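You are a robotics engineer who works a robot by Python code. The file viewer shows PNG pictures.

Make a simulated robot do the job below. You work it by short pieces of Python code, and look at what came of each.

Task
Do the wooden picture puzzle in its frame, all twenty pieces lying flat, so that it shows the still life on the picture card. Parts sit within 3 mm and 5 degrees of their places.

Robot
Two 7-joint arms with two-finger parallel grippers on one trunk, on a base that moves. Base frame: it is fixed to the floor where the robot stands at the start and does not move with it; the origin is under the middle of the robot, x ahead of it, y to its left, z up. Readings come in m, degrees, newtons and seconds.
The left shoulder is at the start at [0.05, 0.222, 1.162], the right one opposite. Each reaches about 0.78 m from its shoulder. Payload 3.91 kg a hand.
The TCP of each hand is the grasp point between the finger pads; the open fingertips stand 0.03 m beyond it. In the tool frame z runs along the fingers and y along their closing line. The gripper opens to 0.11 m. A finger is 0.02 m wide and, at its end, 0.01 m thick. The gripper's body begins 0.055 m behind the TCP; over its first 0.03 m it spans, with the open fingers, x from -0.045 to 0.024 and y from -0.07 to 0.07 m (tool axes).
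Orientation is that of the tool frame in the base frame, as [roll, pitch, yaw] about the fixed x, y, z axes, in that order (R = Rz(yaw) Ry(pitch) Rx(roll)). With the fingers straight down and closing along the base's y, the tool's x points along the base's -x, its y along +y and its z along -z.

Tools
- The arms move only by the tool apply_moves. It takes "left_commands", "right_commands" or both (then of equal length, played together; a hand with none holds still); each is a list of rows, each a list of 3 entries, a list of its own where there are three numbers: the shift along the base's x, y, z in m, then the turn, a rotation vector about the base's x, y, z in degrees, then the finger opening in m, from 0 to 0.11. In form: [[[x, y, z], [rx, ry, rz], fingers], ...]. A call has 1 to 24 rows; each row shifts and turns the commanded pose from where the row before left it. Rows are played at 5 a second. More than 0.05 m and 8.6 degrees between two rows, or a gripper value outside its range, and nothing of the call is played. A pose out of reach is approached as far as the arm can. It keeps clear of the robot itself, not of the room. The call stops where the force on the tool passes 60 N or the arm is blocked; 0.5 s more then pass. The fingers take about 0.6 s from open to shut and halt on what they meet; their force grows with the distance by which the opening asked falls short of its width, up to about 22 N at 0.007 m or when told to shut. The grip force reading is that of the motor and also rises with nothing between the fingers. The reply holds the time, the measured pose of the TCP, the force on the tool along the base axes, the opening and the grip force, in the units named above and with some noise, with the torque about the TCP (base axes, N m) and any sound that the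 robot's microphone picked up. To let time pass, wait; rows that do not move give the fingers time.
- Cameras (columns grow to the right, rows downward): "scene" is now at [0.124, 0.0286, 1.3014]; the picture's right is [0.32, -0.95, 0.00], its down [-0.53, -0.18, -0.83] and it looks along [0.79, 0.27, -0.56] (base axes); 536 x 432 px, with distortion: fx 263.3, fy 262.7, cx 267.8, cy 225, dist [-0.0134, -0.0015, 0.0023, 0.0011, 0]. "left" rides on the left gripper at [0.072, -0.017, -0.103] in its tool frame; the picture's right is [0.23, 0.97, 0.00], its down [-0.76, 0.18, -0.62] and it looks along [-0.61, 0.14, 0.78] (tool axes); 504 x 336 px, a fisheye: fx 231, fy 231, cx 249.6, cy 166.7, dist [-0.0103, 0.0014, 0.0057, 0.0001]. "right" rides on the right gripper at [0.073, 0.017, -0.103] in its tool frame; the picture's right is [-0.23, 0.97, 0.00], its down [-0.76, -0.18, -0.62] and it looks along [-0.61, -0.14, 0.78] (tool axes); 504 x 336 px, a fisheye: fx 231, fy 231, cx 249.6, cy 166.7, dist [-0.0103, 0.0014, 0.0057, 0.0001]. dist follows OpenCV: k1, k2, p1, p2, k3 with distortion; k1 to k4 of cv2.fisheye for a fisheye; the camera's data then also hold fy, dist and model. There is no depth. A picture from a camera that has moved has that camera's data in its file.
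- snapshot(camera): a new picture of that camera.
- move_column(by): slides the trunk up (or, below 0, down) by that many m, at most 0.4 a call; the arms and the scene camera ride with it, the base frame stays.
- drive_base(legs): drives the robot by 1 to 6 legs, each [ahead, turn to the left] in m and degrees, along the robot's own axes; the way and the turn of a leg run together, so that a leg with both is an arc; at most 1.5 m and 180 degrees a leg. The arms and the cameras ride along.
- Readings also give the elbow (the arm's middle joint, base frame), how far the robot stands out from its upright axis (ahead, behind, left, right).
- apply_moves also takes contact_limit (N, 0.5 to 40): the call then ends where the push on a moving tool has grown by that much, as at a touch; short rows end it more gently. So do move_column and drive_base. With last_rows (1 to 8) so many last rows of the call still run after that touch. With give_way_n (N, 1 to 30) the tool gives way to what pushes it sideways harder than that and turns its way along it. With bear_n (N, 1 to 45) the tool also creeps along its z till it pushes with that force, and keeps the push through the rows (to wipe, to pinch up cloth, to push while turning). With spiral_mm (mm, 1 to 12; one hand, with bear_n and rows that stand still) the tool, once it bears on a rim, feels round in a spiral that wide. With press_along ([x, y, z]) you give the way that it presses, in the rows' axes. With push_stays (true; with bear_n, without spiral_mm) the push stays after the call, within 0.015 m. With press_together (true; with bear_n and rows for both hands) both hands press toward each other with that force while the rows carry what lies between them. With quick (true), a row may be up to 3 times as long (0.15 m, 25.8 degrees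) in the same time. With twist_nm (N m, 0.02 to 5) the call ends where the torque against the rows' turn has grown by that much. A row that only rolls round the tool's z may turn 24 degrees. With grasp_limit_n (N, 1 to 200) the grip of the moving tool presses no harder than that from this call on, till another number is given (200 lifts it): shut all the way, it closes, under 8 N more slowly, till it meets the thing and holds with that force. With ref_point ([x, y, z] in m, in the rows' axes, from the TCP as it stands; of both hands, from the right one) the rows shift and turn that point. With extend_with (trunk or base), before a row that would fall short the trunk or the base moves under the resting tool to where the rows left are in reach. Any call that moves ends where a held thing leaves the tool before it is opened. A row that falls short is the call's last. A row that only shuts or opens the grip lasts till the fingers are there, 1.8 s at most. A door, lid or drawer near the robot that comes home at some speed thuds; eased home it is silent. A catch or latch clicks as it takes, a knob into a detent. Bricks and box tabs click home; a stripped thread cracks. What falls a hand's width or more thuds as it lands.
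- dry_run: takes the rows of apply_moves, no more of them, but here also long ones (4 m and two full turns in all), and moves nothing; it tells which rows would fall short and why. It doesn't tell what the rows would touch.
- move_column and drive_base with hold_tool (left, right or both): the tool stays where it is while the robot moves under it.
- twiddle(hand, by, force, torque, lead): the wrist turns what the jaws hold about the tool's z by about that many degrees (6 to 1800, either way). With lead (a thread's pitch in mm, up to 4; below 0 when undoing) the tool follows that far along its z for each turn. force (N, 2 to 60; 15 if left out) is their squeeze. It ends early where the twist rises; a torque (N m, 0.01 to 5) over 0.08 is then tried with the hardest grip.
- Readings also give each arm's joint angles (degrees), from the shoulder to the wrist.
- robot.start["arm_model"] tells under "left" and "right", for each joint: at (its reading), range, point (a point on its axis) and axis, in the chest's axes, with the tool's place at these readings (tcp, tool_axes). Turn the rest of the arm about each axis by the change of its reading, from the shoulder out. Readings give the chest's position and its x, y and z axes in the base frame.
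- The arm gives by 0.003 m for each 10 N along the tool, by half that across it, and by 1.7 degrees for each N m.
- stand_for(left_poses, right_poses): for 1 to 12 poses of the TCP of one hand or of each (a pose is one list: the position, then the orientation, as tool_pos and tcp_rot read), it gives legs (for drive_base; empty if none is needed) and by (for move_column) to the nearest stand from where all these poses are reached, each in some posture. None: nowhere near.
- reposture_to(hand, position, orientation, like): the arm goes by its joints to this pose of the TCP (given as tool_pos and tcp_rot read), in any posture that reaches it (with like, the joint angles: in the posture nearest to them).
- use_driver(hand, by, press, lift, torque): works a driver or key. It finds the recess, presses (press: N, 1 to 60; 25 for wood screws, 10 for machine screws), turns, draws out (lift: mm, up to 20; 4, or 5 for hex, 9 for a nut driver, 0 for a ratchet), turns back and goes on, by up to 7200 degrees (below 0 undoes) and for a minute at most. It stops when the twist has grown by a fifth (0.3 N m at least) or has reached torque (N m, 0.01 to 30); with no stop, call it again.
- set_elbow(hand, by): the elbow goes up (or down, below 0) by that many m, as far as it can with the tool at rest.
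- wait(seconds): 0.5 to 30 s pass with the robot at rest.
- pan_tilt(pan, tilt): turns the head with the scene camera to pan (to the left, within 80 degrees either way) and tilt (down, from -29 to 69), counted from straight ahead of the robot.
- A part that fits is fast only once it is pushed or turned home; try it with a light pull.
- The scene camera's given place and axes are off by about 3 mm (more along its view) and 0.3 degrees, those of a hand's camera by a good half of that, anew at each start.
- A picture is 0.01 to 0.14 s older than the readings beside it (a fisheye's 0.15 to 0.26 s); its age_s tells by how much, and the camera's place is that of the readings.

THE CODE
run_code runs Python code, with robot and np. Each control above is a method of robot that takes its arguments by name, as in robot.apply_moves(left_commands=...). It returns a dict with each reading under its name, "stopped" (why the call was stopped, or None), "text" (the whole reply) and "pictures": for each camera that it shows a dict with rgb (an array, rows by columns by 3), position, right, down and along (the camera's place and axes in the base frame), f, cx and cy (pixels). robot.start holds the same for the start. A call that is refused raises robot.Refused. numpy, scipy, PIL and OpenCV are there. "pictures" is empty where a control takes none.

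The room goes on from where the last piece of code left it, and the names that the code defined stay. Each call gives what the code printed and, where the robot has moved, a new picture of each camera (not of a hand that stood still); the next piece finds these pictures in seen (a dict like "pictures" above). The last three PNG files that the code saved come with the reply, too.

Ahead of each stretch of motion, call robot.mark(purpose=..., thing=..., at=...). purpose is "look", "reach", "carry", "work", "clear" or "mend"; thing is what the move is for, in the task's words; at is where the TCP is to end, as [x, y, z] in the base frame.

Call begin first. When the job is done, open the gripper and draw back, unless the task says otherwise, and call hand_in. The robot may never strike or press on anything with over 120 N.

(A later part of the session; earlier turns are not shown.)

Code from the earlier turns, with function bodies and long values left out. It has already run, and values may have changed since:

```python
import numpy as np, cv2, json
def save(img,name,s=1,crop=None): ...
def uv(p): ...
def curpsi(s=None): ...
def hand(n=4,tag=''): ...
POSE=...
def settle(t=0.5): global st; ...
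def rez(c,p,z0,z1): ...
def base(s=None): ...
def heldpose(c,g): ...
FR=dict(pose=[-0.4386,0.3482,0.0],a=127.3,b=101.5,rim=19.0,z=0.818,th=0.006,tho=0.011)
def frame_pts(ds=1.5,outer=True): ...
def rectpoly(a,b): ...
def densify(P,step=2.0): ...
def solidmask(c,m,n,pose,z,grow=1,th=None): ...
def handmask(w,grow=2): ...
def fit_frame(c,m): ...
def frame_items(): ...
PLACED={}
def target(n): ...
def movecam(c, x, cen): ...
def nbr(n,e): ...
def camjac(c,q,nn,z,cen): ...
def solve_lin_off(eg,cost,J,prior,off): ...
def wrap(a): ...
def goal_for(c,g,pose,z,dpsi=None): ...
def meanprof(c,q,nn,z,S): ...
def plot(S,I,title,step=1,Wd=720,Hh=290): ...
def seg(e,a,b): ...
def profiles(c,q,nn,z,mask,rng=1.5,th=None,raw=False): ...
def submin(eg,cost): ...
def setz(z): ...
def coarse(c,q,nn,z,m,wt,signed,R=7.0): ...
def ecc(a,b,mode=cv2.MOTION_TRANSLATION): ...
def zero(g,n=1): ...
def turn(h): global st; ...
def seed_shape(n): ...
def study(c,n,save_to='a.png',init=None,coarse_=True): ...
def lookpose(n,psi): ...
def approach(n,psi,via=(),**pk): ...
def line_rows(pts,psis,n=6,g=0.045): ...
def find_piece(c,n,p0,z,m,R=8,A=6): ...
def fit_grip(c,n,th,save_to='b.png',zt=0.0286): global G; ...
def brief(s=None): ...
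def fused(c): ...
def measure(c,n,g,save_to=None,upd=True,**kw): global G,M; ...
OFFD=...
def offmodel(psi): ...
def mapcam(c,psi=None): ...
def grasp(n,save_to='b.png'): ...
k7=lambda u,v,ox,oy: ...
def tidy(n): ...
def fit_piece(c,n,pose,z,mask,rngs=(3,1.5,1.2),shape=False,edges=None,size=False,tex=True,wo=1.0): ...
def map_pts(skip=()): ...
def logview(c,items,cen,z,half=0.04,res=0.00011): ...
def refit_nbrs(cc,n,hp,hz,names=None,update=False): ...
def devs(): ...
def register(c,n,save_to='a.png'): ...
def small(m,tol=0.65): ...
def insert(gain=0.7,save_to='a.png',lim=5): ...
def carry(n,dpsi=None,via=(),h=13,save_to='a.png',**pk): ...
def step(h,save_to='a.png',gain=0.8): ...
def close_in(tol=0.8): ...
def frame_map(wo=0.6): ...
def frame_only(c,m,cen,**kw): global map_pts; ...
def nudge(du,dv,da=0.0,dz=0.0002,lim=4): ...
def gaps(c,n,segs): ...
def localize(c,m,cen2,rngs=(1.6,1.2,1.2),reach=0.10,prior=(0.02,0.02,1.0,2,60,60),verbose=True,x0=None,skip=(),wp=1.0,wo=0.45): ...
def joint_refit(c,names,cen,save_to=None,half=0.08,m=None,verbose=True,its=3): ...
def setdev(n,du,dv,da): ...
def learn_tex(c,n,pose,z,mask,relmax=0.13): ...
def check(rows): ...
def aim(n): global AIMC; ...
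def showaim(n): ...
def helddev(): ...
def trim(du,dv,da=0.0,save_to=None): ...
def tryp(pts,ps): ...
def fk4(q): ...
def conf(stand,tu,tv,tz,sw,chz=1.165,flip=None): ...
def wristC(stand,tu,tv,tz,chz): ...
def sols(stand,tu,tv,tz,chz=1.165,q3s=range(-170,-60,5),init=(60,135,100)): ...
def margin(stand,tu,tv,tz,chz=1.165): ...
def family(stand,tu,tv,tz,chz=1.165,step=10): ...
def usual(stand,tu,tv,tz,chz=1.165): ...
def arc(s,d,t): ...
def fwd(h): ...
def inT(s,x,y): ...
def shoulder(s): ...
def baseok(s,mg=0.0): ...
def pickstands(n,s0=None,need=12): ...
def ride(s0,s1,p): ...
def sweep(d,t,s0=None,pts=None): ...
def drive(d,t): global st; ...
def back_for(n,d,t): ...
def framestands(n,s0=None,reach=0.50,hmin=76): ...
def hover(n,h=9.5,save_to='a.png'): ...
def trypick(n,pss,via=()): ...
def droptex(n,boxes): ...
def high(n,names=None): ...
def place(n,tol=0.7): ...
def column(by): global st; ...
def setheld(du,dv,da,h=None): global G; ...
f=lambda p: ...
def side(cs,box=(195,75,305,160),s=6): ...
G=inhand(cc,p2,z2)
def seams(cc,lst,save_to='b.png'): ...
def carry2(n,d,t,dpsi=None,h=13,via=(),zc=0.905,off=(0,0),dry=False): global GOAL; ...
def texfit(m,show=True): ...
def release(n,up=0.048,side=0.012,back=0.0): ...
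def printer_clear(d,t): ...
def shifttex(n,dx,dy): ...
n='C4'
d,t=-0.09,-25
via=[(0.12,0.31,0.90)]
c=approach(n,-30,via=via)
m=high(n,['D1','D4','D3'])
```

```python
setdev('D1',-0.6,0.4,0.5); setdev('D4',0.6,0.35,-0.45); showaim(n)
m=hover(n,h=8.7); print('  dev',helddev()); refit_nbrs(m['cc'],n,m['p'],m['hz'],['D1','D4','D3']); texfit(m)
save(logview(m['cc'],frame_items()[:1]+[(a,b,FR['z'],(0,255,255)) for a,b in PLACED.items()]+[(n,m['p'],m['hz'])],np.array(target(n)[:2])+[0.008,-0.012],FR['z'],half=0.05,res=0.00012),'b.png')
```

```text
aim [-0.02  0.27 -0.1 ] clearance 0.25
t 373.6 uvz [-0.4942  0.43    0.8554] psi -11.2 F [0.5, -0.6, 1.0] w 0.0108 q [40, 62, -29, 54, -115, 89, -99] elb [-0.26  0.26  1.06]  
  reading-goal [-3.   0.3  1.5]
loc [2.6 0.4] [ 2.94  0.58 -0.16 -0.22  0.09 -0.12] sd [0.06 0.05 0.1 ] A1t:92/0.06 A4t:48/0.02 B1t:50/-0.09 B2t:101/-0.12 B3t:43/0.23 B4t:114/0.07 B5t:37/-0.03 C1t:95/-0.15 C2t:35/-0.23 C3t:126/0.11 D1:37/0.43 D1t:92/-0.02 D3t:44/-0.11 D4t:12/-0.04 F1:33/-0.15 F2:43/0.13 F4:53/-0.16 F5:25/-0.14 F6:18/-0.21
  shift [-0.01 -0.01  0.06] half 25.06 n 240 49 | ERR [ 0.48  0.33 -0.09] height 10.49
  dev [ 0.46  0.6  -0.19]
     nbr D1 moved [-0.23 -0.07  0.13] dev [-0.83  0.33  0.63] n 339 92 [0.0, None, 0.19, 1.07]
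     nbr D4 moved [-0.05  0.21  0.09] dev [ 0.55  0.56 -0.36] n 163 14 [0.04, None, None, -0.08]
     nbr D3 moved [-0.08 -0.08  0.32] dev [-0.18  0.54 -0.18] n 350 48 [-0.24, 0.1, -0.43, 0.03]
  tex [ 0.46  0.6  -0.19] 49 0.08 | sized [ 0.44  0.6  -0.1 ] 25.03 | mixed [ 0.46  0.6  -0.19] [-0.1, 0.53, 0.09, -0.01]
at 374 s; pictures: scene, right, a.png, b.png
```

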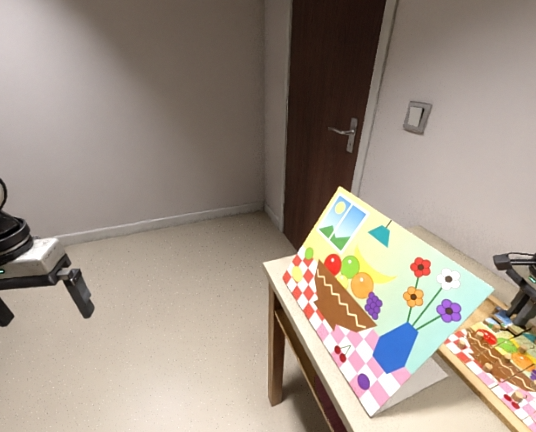

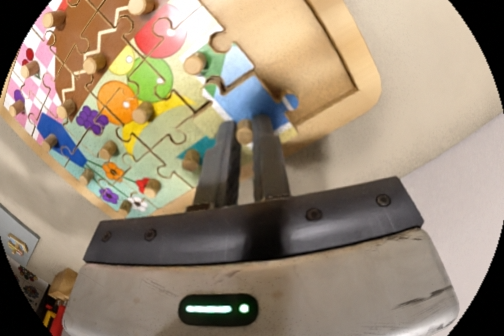

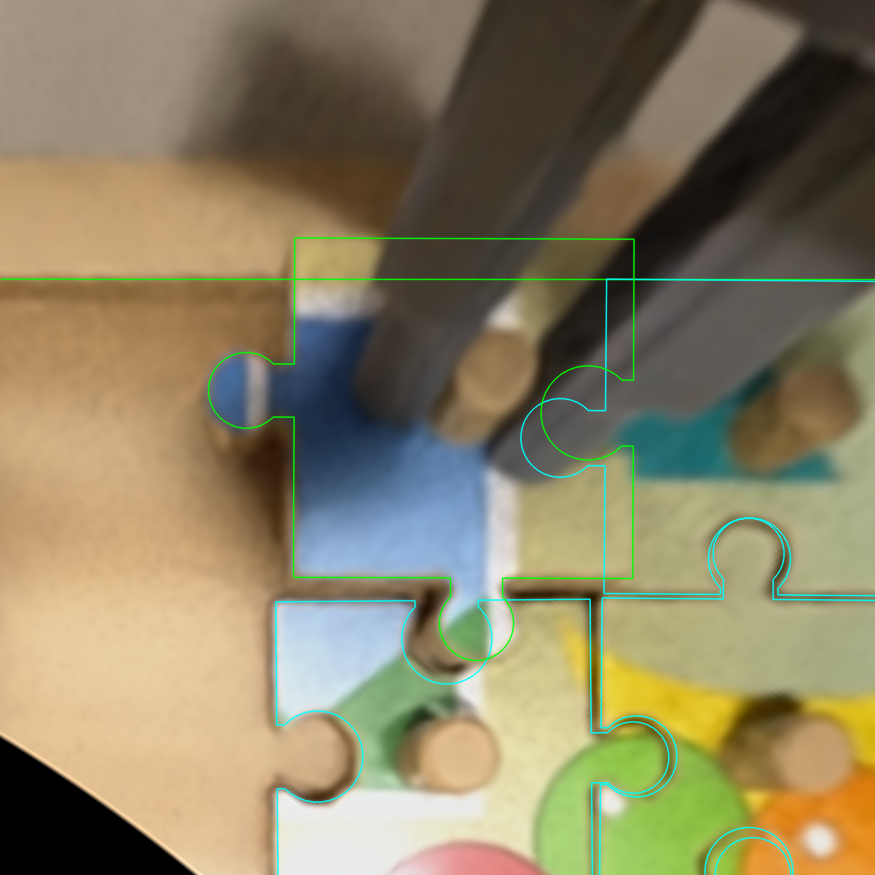

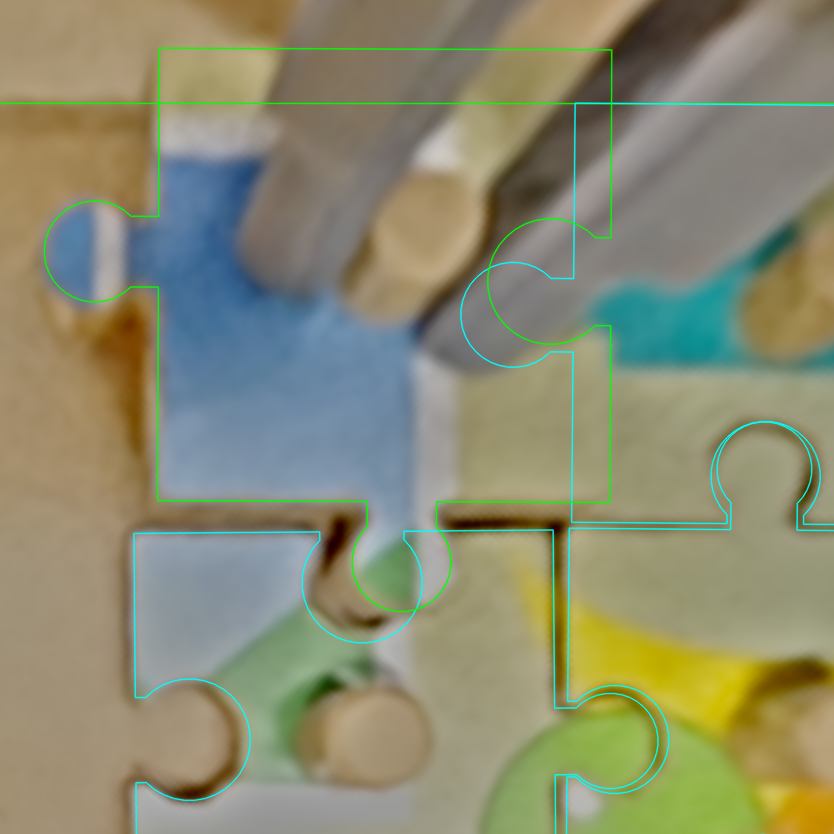

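```python
setdev('D1',-0.78,0.35,0.6); setdev('D4',0.55,0.4,-0.35); showaim(n)
m=insert(1.0); print('  dev',helddev()); refit_nbrs(m['cc'],n,m['p'],m['hz'],['D1','D4','D3'])
```

```text
aim [-0.13  0.26 -0.14] clearance 0.18
t 376.9 uvz [-0.493   0.4303  0.844 ] psi -11.2 F [0.3, -0.6, 1.1] w 0.0108 q [39, 62, -29, 53, -115, 87, -100] elb [-0.26  0.26  1.06] stopped in row 10 (right hand): the force on the tool changed by as much as 
  sank 11.4 of 10.5
loc [2.3 0.1] [ 2.2   0.26  0.63 -0.18 -0.06 -0.19] sd [0.06 0.05 0.09] A1t:92/0.05 A4t:45/0.12 B1t:50/-0.20 B2t:94/-0.08 B3t:38/0.38 B4t:113/-0.01 B5t:35/-0.05 C1t:84/-0.19 C2t:34/-0.29 C3t:128/0.07 D1:35/0.14 D1t:87/0.08 D3t:41/-0.16 D4t:12/-0.25 F1:32/-0.10 F2:43/-0.04 F4:47/0.02 F5:25/-0.01 F6:18/-0.03
  shift [-0.08  0.07 -0.46] half 25.0 n 240 49 | ERR [ 0.59  0.14 -0.29] height -0.08
  F [0.2, -0.8, 0.6] blocked False
  dev [ 0.46  0.4  -0.43]
     nbr D1 moved [ 0.14  0.12 -0.6 ] dev [-0.64  0.47  0.  ] n 317 88 [-0.11, None, 0.2, 0.02]
     nbr D4 moved [-0.15  0.05  0.15] dev [ 0.4   0.45 -0.2 ] n 171 16 [-0.02, None, None, -0.12]
     nbr D3 moved [-0.15 -0.08  0.19] dev [-0.25  0.54 -0.31] n 353 47 [-0.2, 0.05, -0.65, -0.01]
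at 377 s; pictures: scene, right, a.png
```

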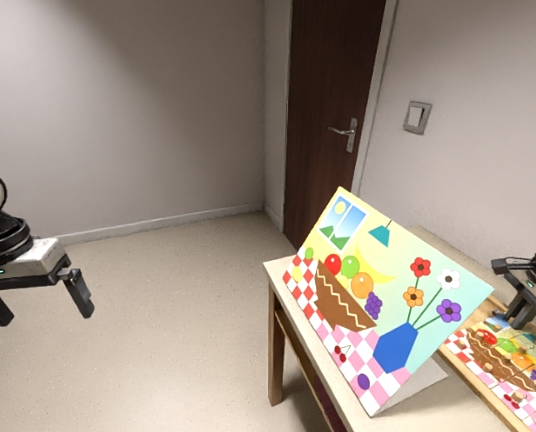

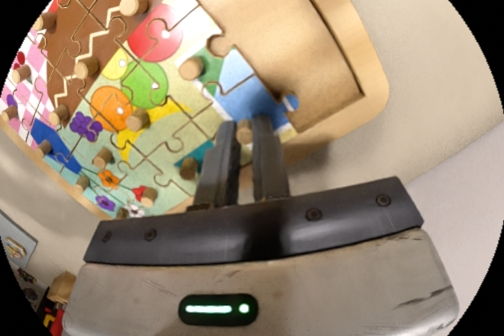

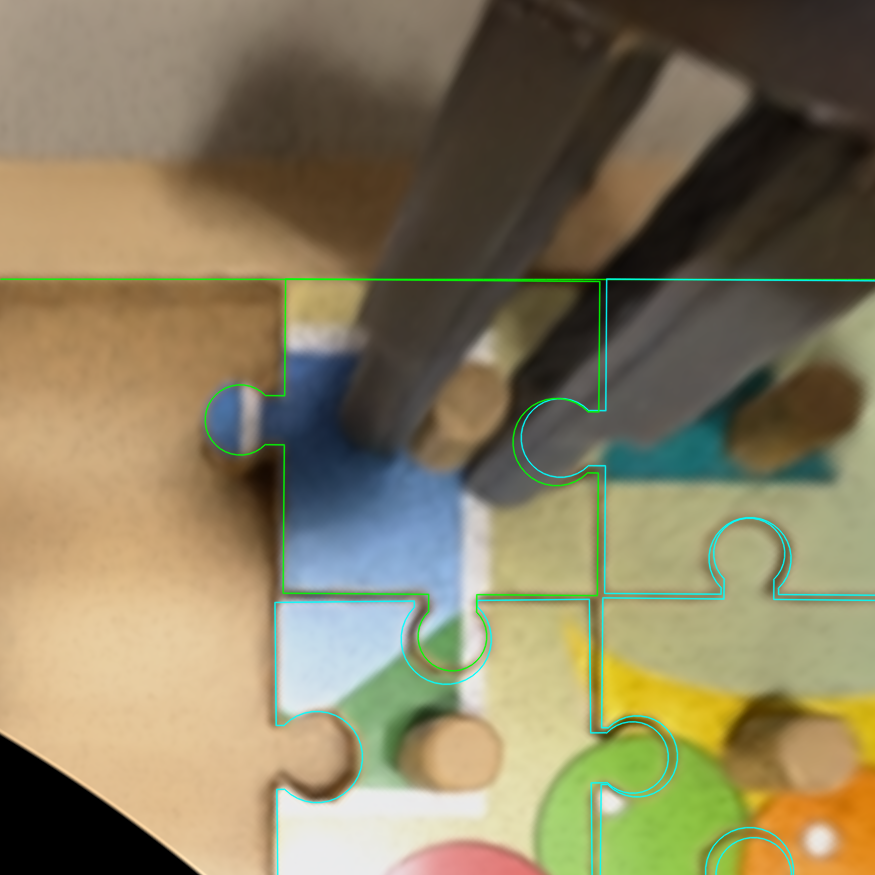

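```python
refit_nbrs(m['cc'],n,m['p'],m['hz'],['D1'],update=True)
c=release(n); keepP=dict(PLACED); cc=register(c,n)
n='A2'; print(usual(base(),*POSE[n][:2],0.885),usual(base(),*POSE[n][:2],0.846))
via=[(-0.15,0.42,0.905)]
trypick(n,(-10,-25,-40,-60),via)
[print(x) for x in framestands(n,reach=0.53)[:6]]
```

```text
nbr D1 moved [ 0.14  0.12 -0.6 ] dev [-0.64  0.47  0.  ] n 317 88 [-0.11, None, 0.2, 0.02]
t 378.8 uvz [-0.4821  0.4287  0.8924] psi -11.0 F [0.2, -0.2, -0.7] w 0.05 q [38, 67, -28, 61, -112, 92, -96] elb [-0.24  0.27  1.08]  
loc [1.8 0.1] [ 1.82  0.09 -0.05 -0.07  0.04 -0.12] sd [0.07 0.09 0.15] A1t:101/0.03 A4t:67/0.14 A5t:15/-0.42 B1t:50/-0.05 B2t:105/-0.17 B3t:76/0.13 B4t:114/0.12 B5t:37/-0.17 C1t:94/-0.36 C2t:22/-0.08 C3t:127/0.05 C4:35/0.08 C4t:96/-0.01 D1:32/0.21 D1t:88/0.04 D3t:49/0.04 D4t:57/-0.11 F1:29/-0.06 F2:41/0.00 F4:67/-0.35 F5:43/-0.06 F6:17/-0.06
  dev {'D3': [-0.1, 0.42, -0.31], 'D4': [0.42, 0.12, 0.37], 'D1': [-0.36, 0.2, -0.12], 'C4': [0.55, 0.13, -0.77]}
4 6
-10 16 right hand would fall short: row 16, 20 (row 16: joint 2, 7 at its end (1 is at the shoulder); short by 0.017 m and 1.0 degrees; another posture of th
-25 16 every row is in reach
-40 16 every row is in reach
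-60 17 every row is in reach
(0.18, 0.035, 0.0, 0.527, [-0.24, -0.235, 89.7], [-0.242, -0.008])
(0.21, 0.03, 2.0, 0.527, [-0.236, -0.237, 91.7], [-0.245, -0.009])
(0.24, 0.025, 4.0, 0.527, [-0.231, -0.238, 93.7], [-0.248, -0.011])
(0.27, 0.02, 6.0, 0.527, [-0.226, -0.239, 95.7], [-0.251, -0.013])
(0.3, 0.015, 8.0, 0.527, [-0.221, -0.241, 97.7], [-0.254, -0.015])
(0.34, 0.01, 10.0, 0.527, [-0.216, -0.241, 99.7], [-0.257, -0.018])
at 379 s; pictures: scene, right, a.png
```

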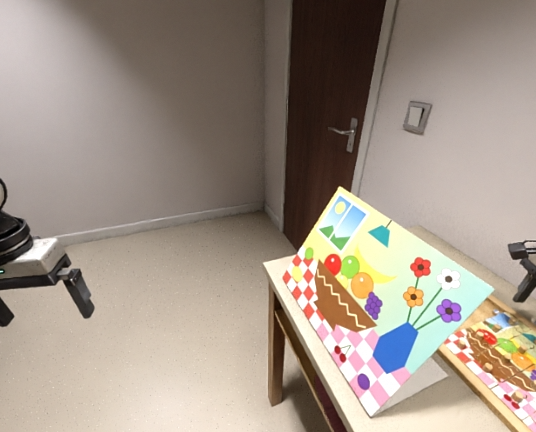

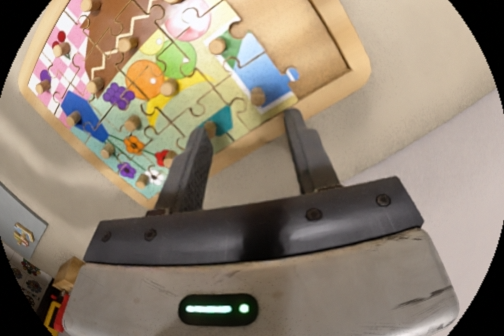

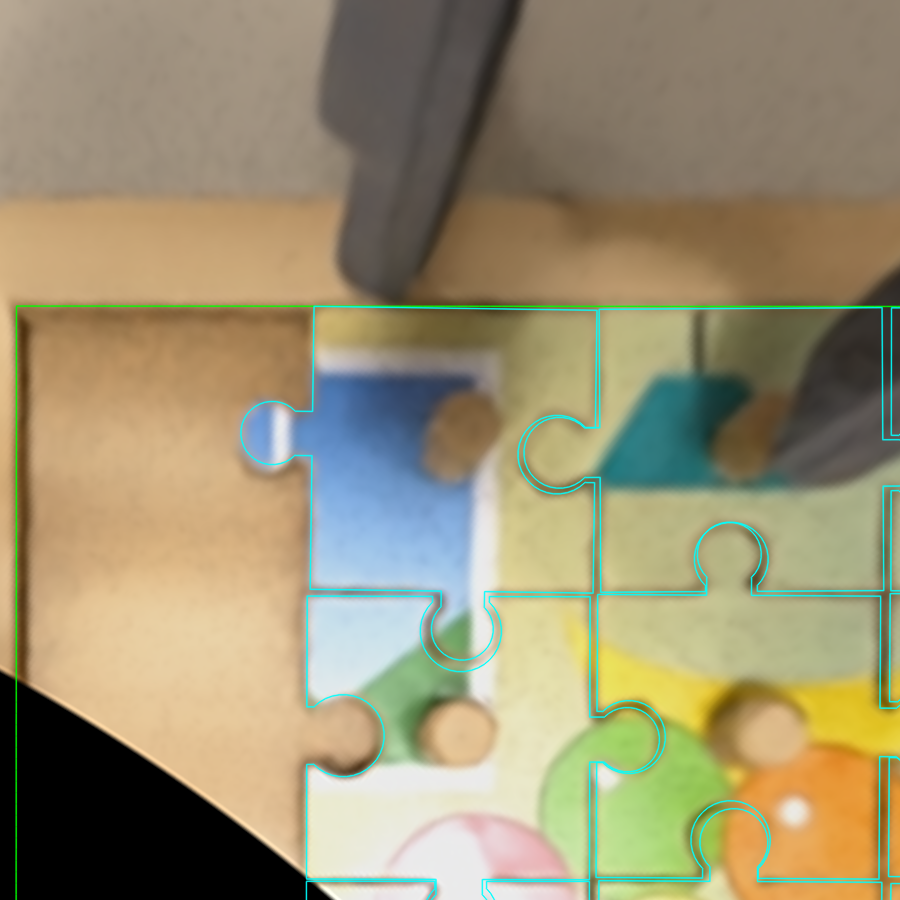

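```python
setdev('D1',-0.48,0.32,-0.05); setdev('C4',0.5,0.22,-0.6); setdev('D4',0.42,0.25,0.1)
c=approach(n,-42,via=via); p,z=study(c,n,'b.png')
```

```text
t 383.1 uvz [0.1578 0.3295 0.8808] psi -42.1 F [0.2, -0.7, 0.2] w 0.0452 q [66, 142, -136, 67, -37, 50, -153] elb [0.04 0.13 1.24]  
  study A2 [ 0.1401  0.3224 15.9263] z 0.8168 n 253 mad 0.11 [-0.12, 0.05, 0.01, 0.02] tex 183 {0: [1.9, 7.0, 6.2], 3: [-0.3, 5.7, 6.8]}
     mate 0 C4 [2.5 5.6 7.1]
at 384 s; pictures: scene, right, b.png
```

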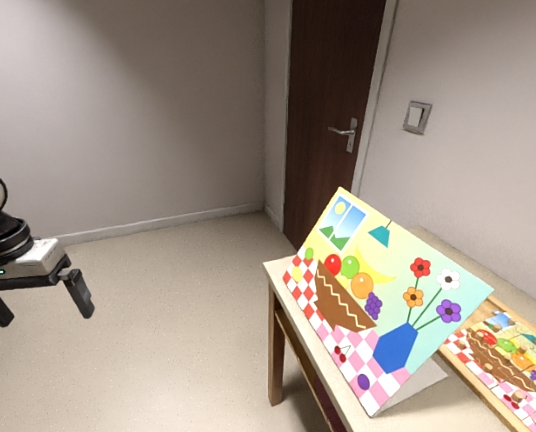

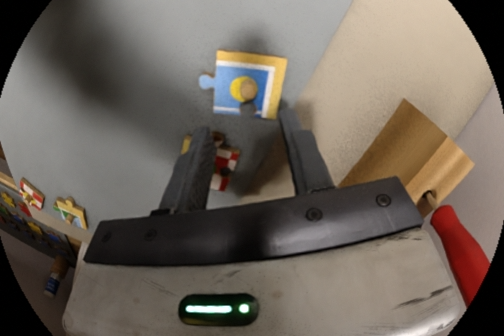

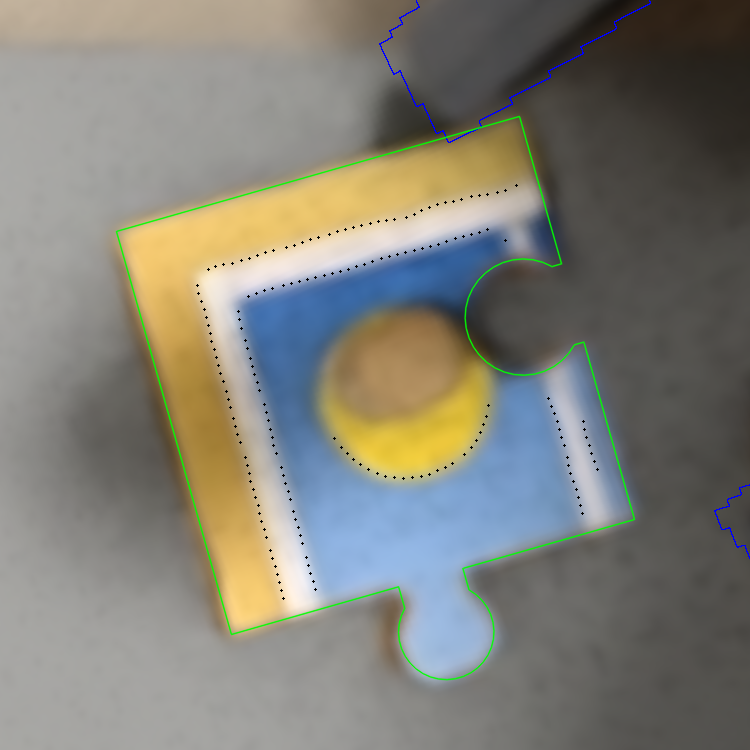

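```python
pg=grasp(n)
carry2(n,0.04,0,via=[(-0.04,0.41,0.905),(-0.25,0.46,0.905)])
m=high(n,['C4','D1']); texfit(m)
```

```text
t 386.6 uvz [0.1428 0.3267 0.847 ] psi -42.0 F [-0.3, 0.8, -0.4] w 0.0299 q [70, 141, -140, 69, -38, 45, -150] elb [0.04 0.13 1.23] stopped in row 10 (right hand): the force on the tool changed by as much as 
  grasp touched True dz 1.2
t 387.6 uvz [0.1428 0.3267 0.8473] psi -42.0 F [-0.3, -0.1, 1.5] w 0.0105 q [70, 141, -140, 69, -38, 45, -150] elb [0.04 0.13 1.23]  
  G [ 4.85 -2.13 29.2 ] theta 15.90 half 25.27 n 237 84 mad 0.09 [None, -0.02, 0.09, 0.01]
  to [-0.502  0.419] psi -57.8 18 every row is in reach
  printer clearance of hand axis 0.411 max v 0.428 end stand [-0.245 -0.234 89.7  ] shoulder [-0.247 -0.007]
t 391.8 uvz [-0.5031  0.4167  0.9017] psi -58.0 F [-0.3, -0.1, -0.2] w 0.0106 q [-60, 120, 18, 61, -51, 60, -52] elb [-0.29  0.27  1.22]  
  elbow ends at [-0.333  0.276] 1.2235
t 393.1 uvz [-0.5397  0.4272  0.9021] psi -58.0 F [-0.1, -1.0, -0.1] w 0.0106 q [-60, 120, 18, 61, -51, 60, -52] elb [-0.33  0.28  1.22]  
   base [-0.2437 -0.2334 89.8   ] wanted [-0.2454 -0.2342 89.7   ] None
loc [4.7 1.6] [ 4.92  1.38 -1.54 -0.11 -0.17 -0.1 ] sd [0.1  0.09 0.25] A4t:59/-0.19 A5t:36/-0.00 B1t:18/-0.16 B4t:109/0.04 C2:35/0.04 C2t:73/0.21 C3t:101/-0.28 D1:18/-0.15 D1t:65/0.23 D2:35/0.60 D2t:139/0.00 D3t:14/-0.06 F1:12/-0.00 F2:133/-0.49 F3:30/0.49 F5:26/0.39 F6:67/0.10 F7:75/-0.73
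  shift [0.23 0.16 0.35] half 25.29 n 234 82 | ERR [ 3.27 -0.47 -0.13] height 55.73
  shift [0.12 0.09 0.17] half 25.29 n 234 82 | ERR [ 3.34 -0.43 -0.04] height 55.73
     nbr C4 moved [0. 0. 0.] dev [ 0.5   0.22 -0.6 ] n 7 0 None
     nbr D1 moved [ 0.34 -0.03  0.1 ] dev [-0.14  0.29  0.05] n 234 58 [-0.1, None, 0.33, 0.71]
aim [0.34 0.11 0.09] clearance 0.54
  tex [ 3.68 -0.31  0.05] 83 0.06 | sized [ 3.68 -0.31  0.05] 25.15 | mixed [ 3.64 -0.18  0.15] [None, 0.06, 0.1, 0.13]
at 393 s; pictures: scene, right, left, b.png, a.png
```

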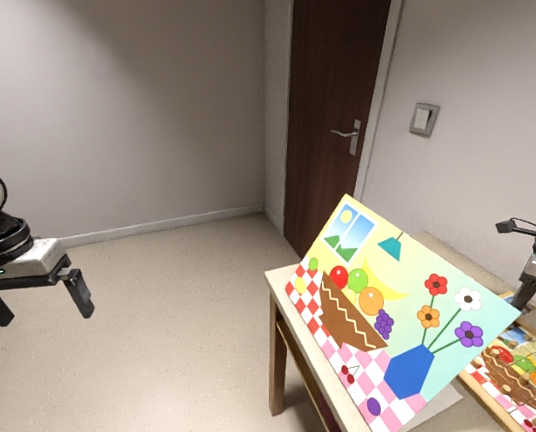

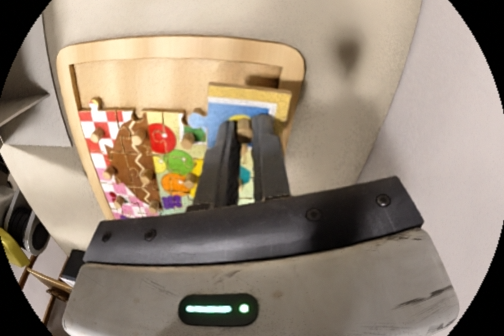

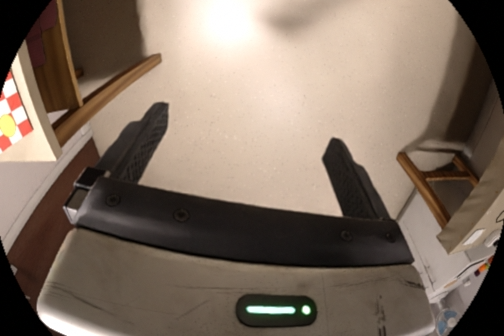

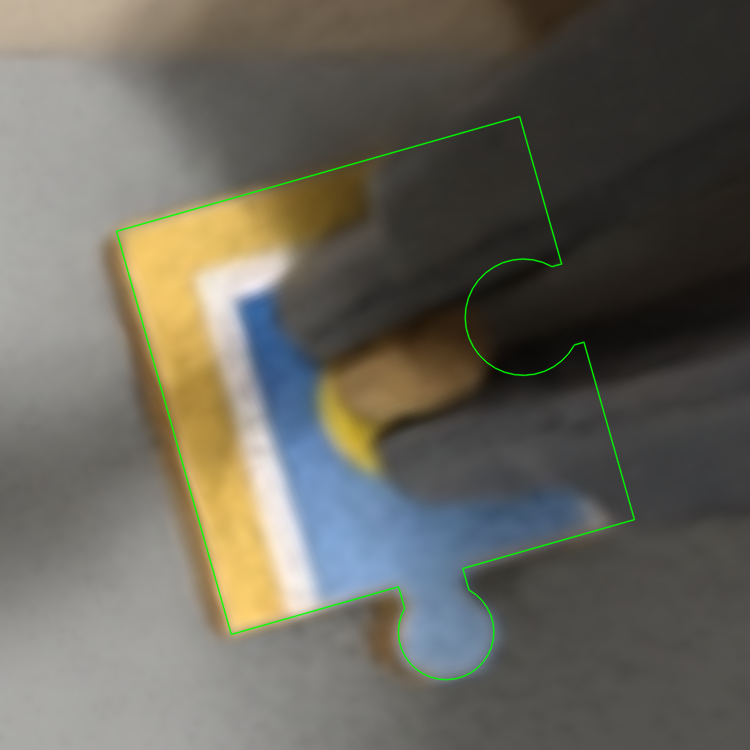

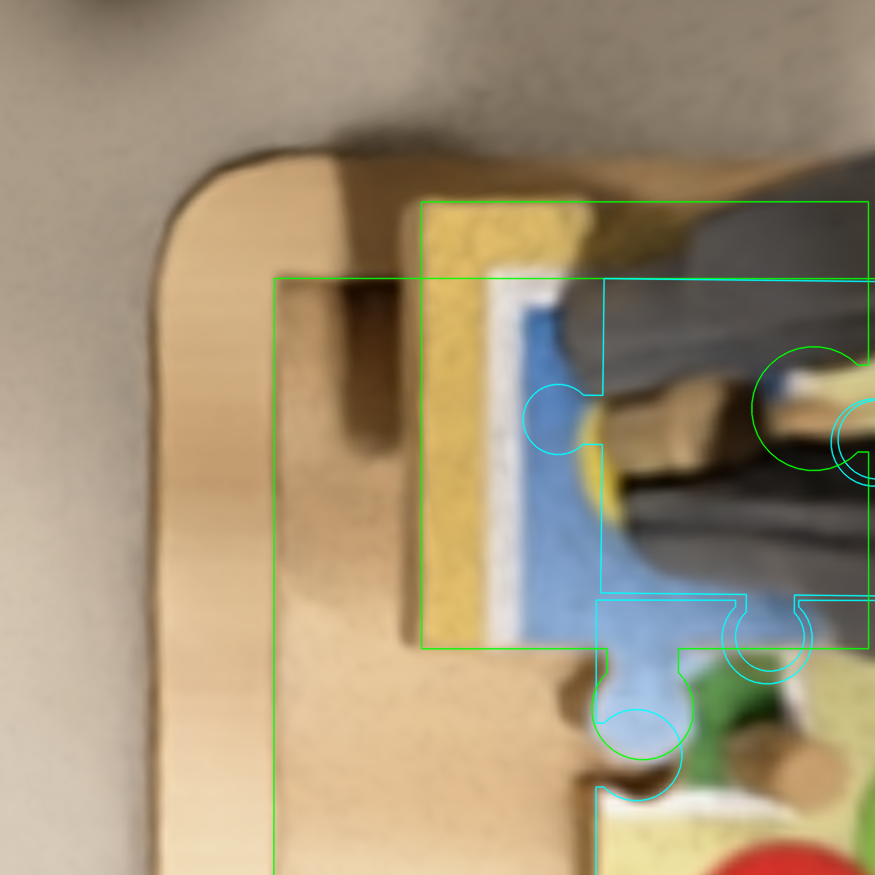

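```python
goal,psi=goal_for(M['cc'],G,aim(n),FR['z']-0.003)
rows=line_rows([goal],[psi],n=12,g=0.0); print(robot.dry_run(right_commands=rows)['text'])
for chz in (1.165,1.135):
    F_=family(base(),*uv(goal),goal[2],chz=chz,step=10); print(chz); print(np.round(F_[(F_[:,1]==1)&(F_[:,0]>=30)&(F_[:,0]<=100)],2))
```

```text
right hand would fall short: row 9, 10, 11, 12 (row 9: joint 1 at its end (1 is at the shoulder); short by 0.004 m and 0.0 degrees; another posture of the arm reaches the last pose; with extend_with the robot looks for a place from which the rows are in reach)
1.165
[[ 30.     1.   -90.74 114.41  57.84  52.97 -24.74  -0.32   0.28   1.15]
 [ 40.     1.   -83.04 117.25  41.92  52.97 -17.04  -0.34   0.28   1.17]
 [ 50.     1.   -77.84 120.83  28.38  52.97 -11.84  -0.35   0.27   1.18]
 [ 60.     1.   -74.74 124.88  16.79  52.97  -8.74  -0.36   0.27   1.19]
 [ 70.     1.   -73.27 129.18   6.62  52.97  -7.27  -0.38   0.26   1.2 ]
 [ 80.     1.   -73.03 133.56  -2.55  52.97  -7.03  -0.4    0.25   1.21]
 [ 90.     1.   -73.76 137.91 -11.03  52.96  -7.76  -0.41   0.24   1.21]
 [100.     1.   -75.24 142.15 -19.06  52.96  -9.24  -0.43   0.23   1.21]]
1.135
[[ 30.     1.   -81.38 113.29  50.49  56.17 -15.38  -0.32   0.28   1.14]
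 [ 40.     1.   -73.95 116.7   34.89  56.17  -7.95  -0.33   0.28   1.16]
 [ 50.     1.   -69.37 120.77  22.    56.16  -3.37  -0.34   0.27   1.17]
 [ 60.     1.   -66.95 125.21  11.1   56.16  -0.95  -0.36   0.27   1.19]
 [ 70.     1.   -66.11 129.81   1.57  56.16  -0.11  -0.38   0.26   1.19]
 [ 80.     1.   -66.44 134.43  -7.05  56.16  -0.44  -0.39   0.25   1.2 ]
 [ 90.     1.   -67.66 138.97 -15.08  56.16  -1.66  -0.41   0.23   1.2 ]
 [100.     1.   -69.59 143.35 -22.73  56.16  -3.59  -0.43   0.22   1.2 ]]
at 393 s; pictures: scene
```

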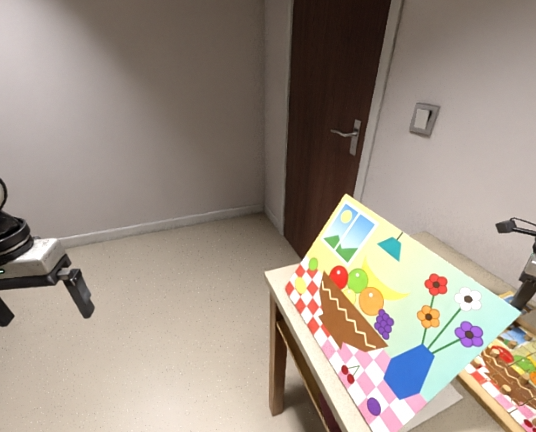

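```python
column(-0.044); settle()
c=hand(8,n+' hover'); m=measure(c,n,G,'a.png'); OFFD.append((curpsi(),m['x'][:3])); print(helddev()); refit_nbrs(m['cc'],n,m['p'],m['hz'],['C4','D1','C2']); texfit(m)
seams(m['cc'],[('C5',2,-15,15),('A3',2,-15,15),('D5',2,-15,15),('D1',2,10,22),('D5',3,-15,15),('A2',1,-23,-18)])
```

```text
t 394.3 uvz [-0.5406  0.4268  0.8586] psi -58.0 F [-0.6, -0.4, -0.1] w 0.0106 q [-61, 120, 17, 60, -50, 60, -52] elb [-0.33  0.27  1.18]  
   chest [0.1926, 0.5267, 1.1211]
loc [5.5 1.4] [ 5.82  1.26 -1.33 -0.15 -0.23  0.01] sd [0.11 0.1  0.21] A5t:31/-0.37 B4t:90/-0.03 C2:35/0.09 C2t:73/0.26 D1:34/-0.05 D1t:70/0.15 D2:35/0.89 D2t:135/-0.13 F2:133/-0.52 F3:30/0.83 F5:27/-0.19 F6:67/0.08 F7:65/0.15
  shift [0. 0. 0.] half 25.15 n 234 82 | ERR [ 3.37 -0.7  -0.07] height 11.86
[ 3.72 -0.59  0.02]
     nbr C4 moved [ 5.8  -0.36 -6.95] dev [ 6.3  -0.14 -7.55] n 20 0 [-2.5, None, None, None]
     nbr D1 moved [ 0.25 -0.   -0.35] dev [-0.23  0.32 -0.4 ] n 286 61 [-0.54, None, 0.15, 0.35]
     nbr C2 moved [0.23 0.15 0.35] dev [-0.19  1.    0.35] n 350 74 [-0.59, -1.2, 0.23, -0.18]
  tex [ 3.72 -0.59  0.02] 83 0.06 | sized [ 3.72 -0.59  0.02] 25.15 | mixed [ 3.72 -0.59  0.02] [None, 0.03, 0.15, 0.07]
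at 395 s; pictures: scene, right, left, a.png, b.png
```

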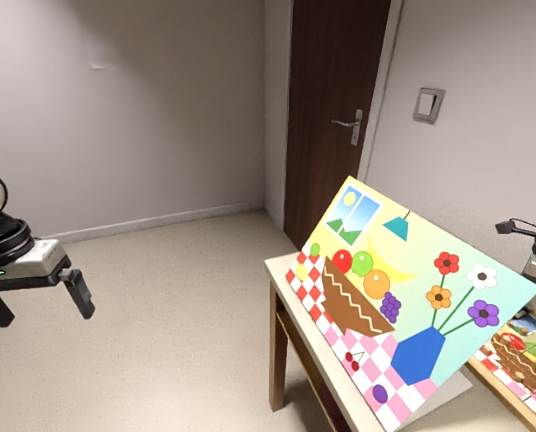

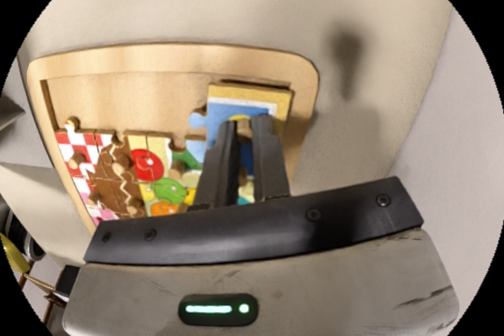

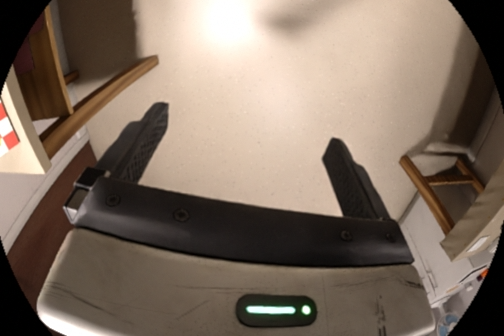

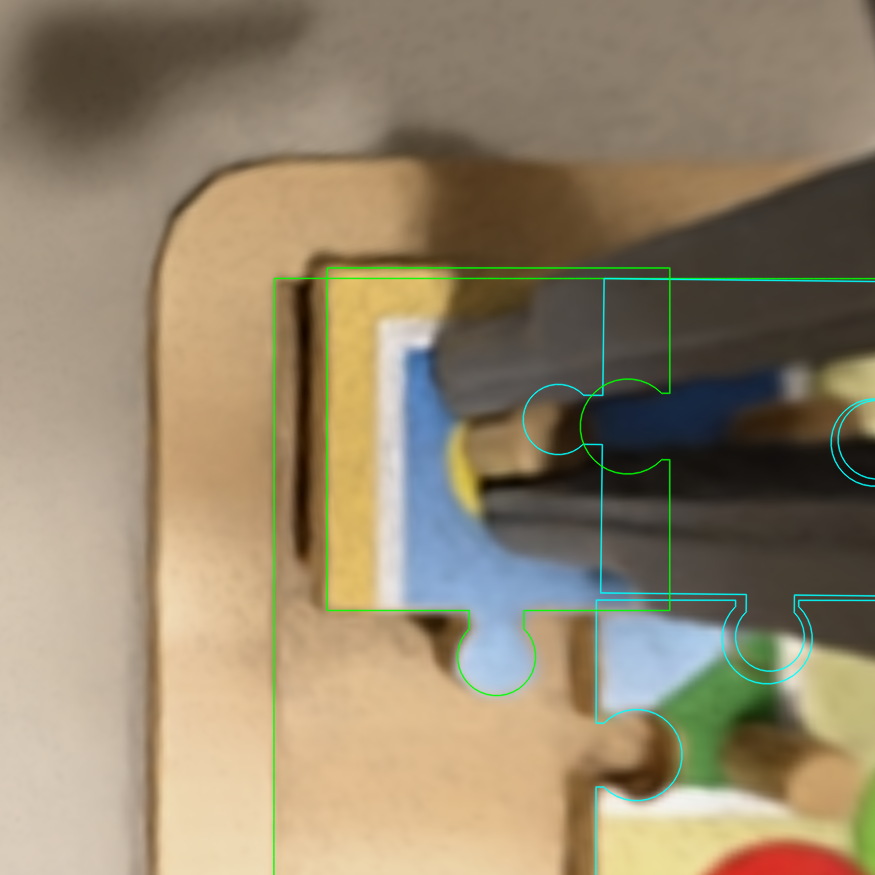

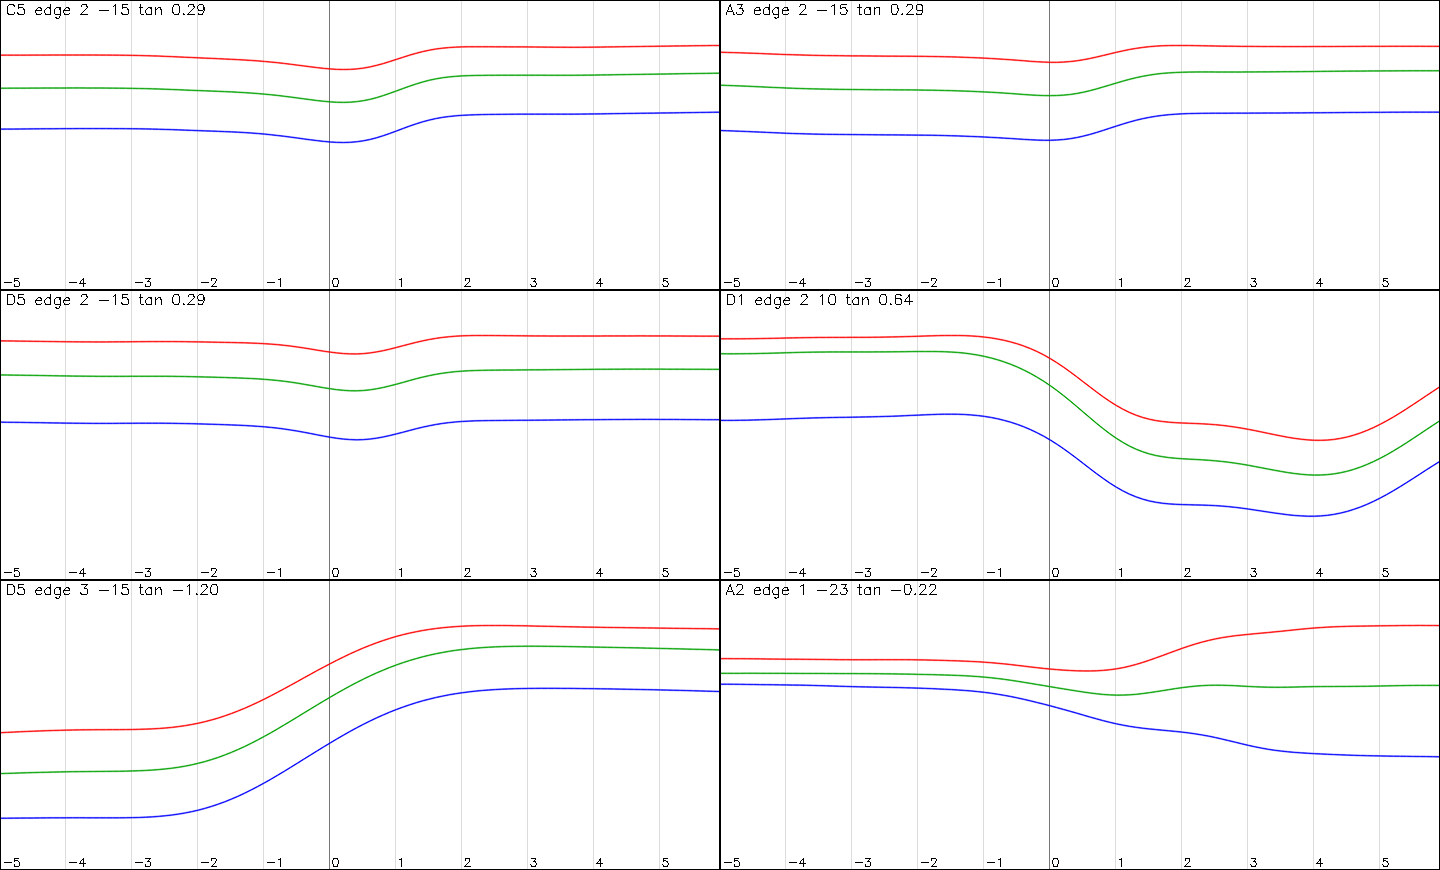

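```python
m=step(8.0,gain=0.85); print(helddev())
if not small(m,0.8): m=step(min(7.8,m['h'])); print(helddev())
if small(m,0.9): m=insert(0.75); print('  dev',helddev())
```

```text
t 395.5 uvz [-0.5435  0.4277  0.8536] psi -58.0 F [-0.1, 0.2, 0.0] w 0.0106 q [-62, 120, 18, 59, -50, 60, -53] elb [-0.33  0.27  1.18]  
loc [6.2 1.9] [ 6.12  1.6  -0.85 -0.01 -0.22  0.03] sd [0.14 0.11 0.22] A5t:25/-0.08 B4t:77/-0.03 C2:35/0.26 C2t:72/0.20 D1:34/0.03 D1t:73/0.13 D2:35/0.69 D2t:135/-0.05 F2:107/-0.67 F3:30/0.56 F5:26/-0.11 F6:67/0.23 F7:64/-0.15
  shift [0. 0. 0.] half 25.15 n 234 82 | ERR [0.67 0.11 0.07] height 7.87
  asked [-2.87  0.6  -3.86] got [-2.7   0.81 -3.99]
[1.01 0.22 0.16]
t 397.8 uvz [-0.5434  0.4266  0.8445] psi -58.0 F [-0.3, -0.5, 1.8] w 0.0106 q [-64, 120, 19, 59, -49, 59, -53] elb [-0.34  0.27  1.17]  
  sank 9.2 of 7.9
loc [5.7 1.4] [ 5.69  1.38 -0.96 -0.06 -0.32  0.07] sd [0.14 0.11 0.21] A5t:21/-0.15 B4t:66/0.02 C2:35/0.12 C2t:73/0.24 D1:33/-0.07 D1t:71/0.14 D2:35/0.61 D2t:137/-0.05 F2:100/-0.55 F3:30/0.76 F5:26/-0.29 F6:66/0.18 F7:63/0.05
  shift [-0.    0.11  1.03] half 25.12 n 238 85 | ERR [ 0.45 -0.78  1.  ] height -1.39
  F [0.1, -0.2, 2.1] blocked False
  dev [ 0.79 -0.67  1.1 ]
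at 398 s; pictures: scene, right, a.png
```

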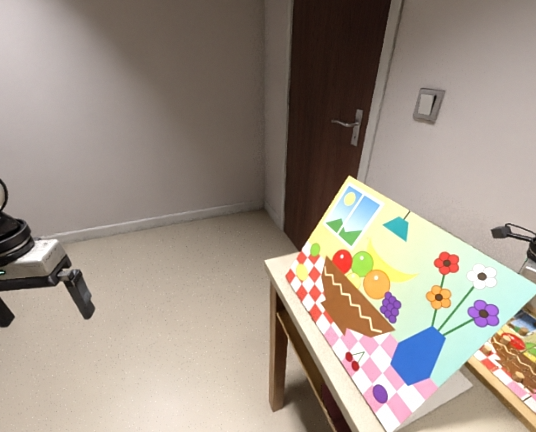

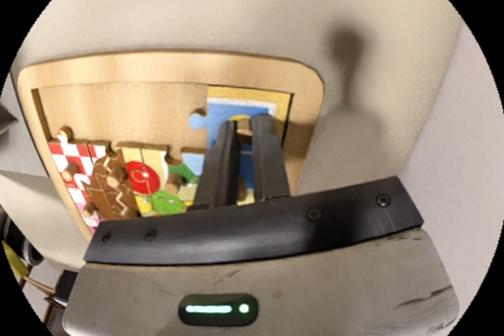

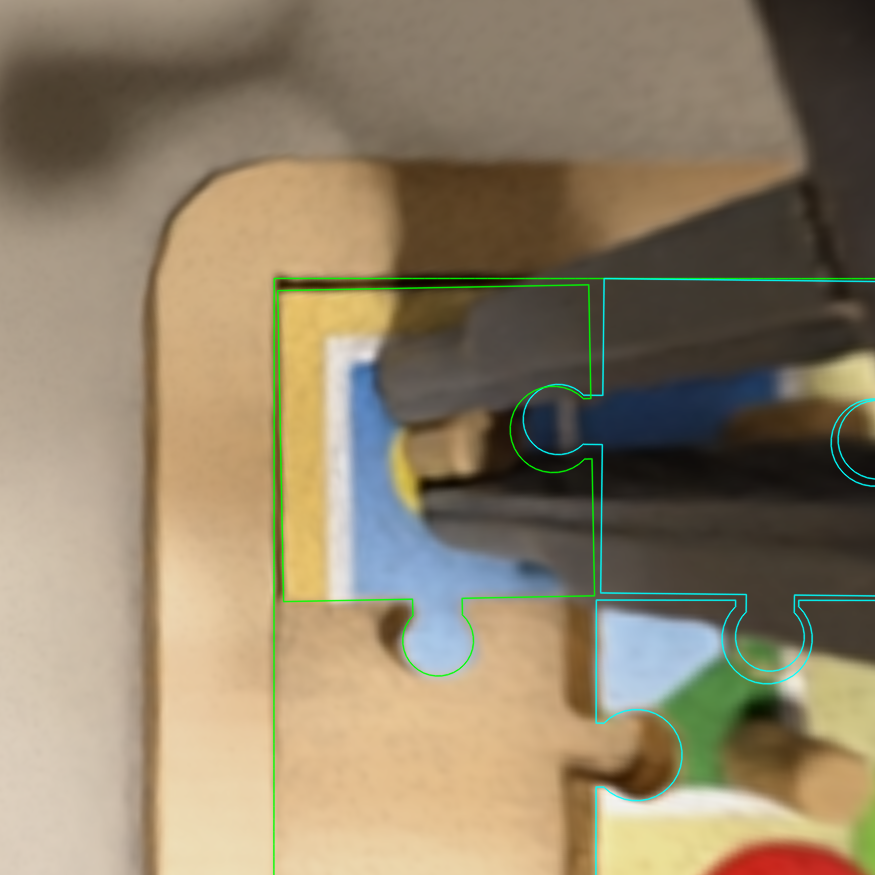

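```python
m=trim(0.0,0.9,-0.9,'a.png')
```

```text
t 398.9 uvz [-0.5432  0.4282  0.8445] psi -58.9 F [-0.8, -1.0, 3.5] w 0.0106 q [-65, 120, 19, 58, -48, 59, -53] elb [-0.34  0.28  1.17]  
loc [5.3 0.4] [ 5.35  0.89 -0.92 -0.12 -0.28  0.1 ] sd [0.14 0.11 0.21] A5t:21/-0.16 B4t:65/0.05 C2:35/0.11 C2t:74/0.29 C4t:8/0.02 D1:33/-0.01 D1t:69/0.17 D2:35/0.49 D2t:137/-0.09 F2:101/-0.67 F3:30/0.67 F5:26/-0.26 F6:67/0.15 F7:61/-0.03
  shift [-0.06 -0.12  0.44] half 25.02 n 236 84 | ERR [0.15 0.14 0.26] height -1.36
  dev [0.5  0.25 0.35]
at 399 s; pictures: scene, a.png
```

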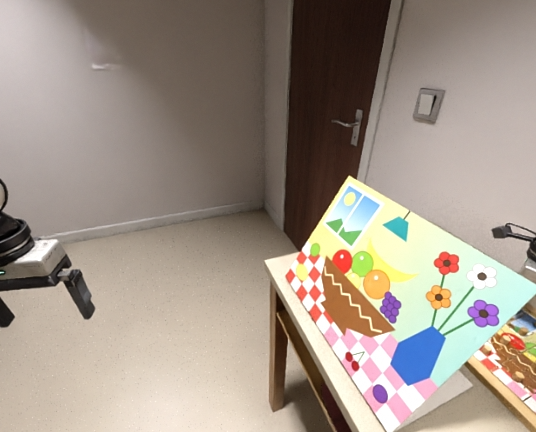

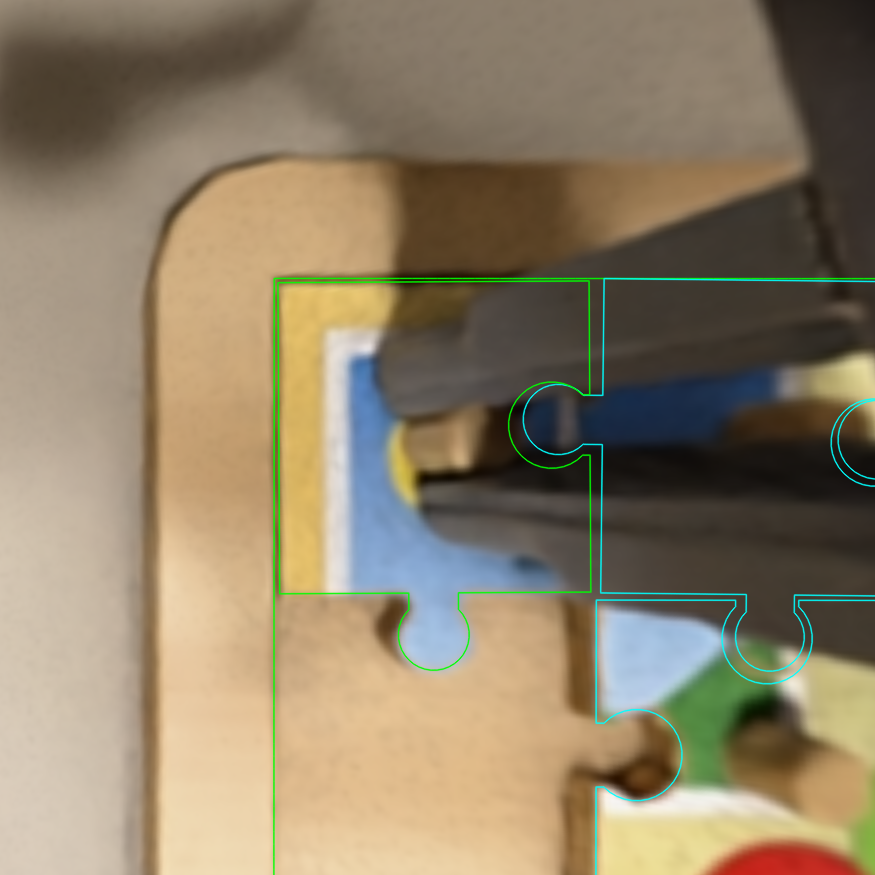

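```python
M['p']=list(rez(M['cc'],M['p'],M['hz'],FR['z']))
c=release(n,up=0.036,side=0.0); column(0.044); settle(); c=hand(8,'A2 placed high'); keepP=dict(PLACED); cc=register(c,n)
n='C5'; [print('  ',x) for x in pickstands(n)[:6]]
```

```text
t 400.8 uvz [-0.5439  0.4276  0.8792] psi -59.0 F [0.0, 0.2, -0.5] w 0.0501 q [-58, 120, 16, 60, -50, 63, -51] elb [-0.33  0.27  1.19]  
t 402.5 uvz [-0.5444  0.4281  0.9225] psi -59.0 F [0.1, 0.2, 0.0] w 0.0501 q [-58, 120, 17, 60, -51, 64, -51] elb [-0.33  0.27  1.23]  
   chest [0.1913, 0.527, 1.1638]
loc [5.7 1.8] [ 5.76  1.71 -0.07 -0.03 -0.14  0.02] sd [0.1  0.11 0.28] A2:36/0.29 A2t:180/-0.05 A4t:59/-0.02 A5t:36/-0.00 B3t:38/-0.29 B4t:73/0.19 C2:35/-0.17 C2t:71/0.36 C3t:62/-0.30 C4t:85/-0.06 D1:35/-0.48 D1t:65/0.39 D2:35/0.14 D2t:140/0.07 D4t:57/0.17 F2:97/-0.71 F3:30/0.06 F5:42/0.37 F6:67/0.05 F7:80/-0.41
  dev {'D1': [-0.48, 0.32, -0.05], 'C4': [0.72, -0.43, 0.3], 'A2': [0.98, -0.77, 0.51]}
   (np.float64(1.23), np.float64(-0.075), -30, 14, [-0.178, -0.267, 59.8])
   (np.float64(1.46), np.float64(-0.15), -25, 12, [-0.109, -0.296, 64.8])
   (np.float64(1.82), np.float64(-0.25), -20, 15, [-0.014, -0.328, 69.8])
   (np.float64(1.88), np.float64(-0.175), -35, 28, [-0.094, -0.319, 54.8])
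   (np.float64(1.93), np.float64(-0.3), -15, 15, [0.038, -0.335, 74.8])
   (np.float64(2.04), np.float64(-0.35), -10, 14, [0.09, -0.337, 79.8])
at 403 s; pictures: scene, right, left, a.png
```

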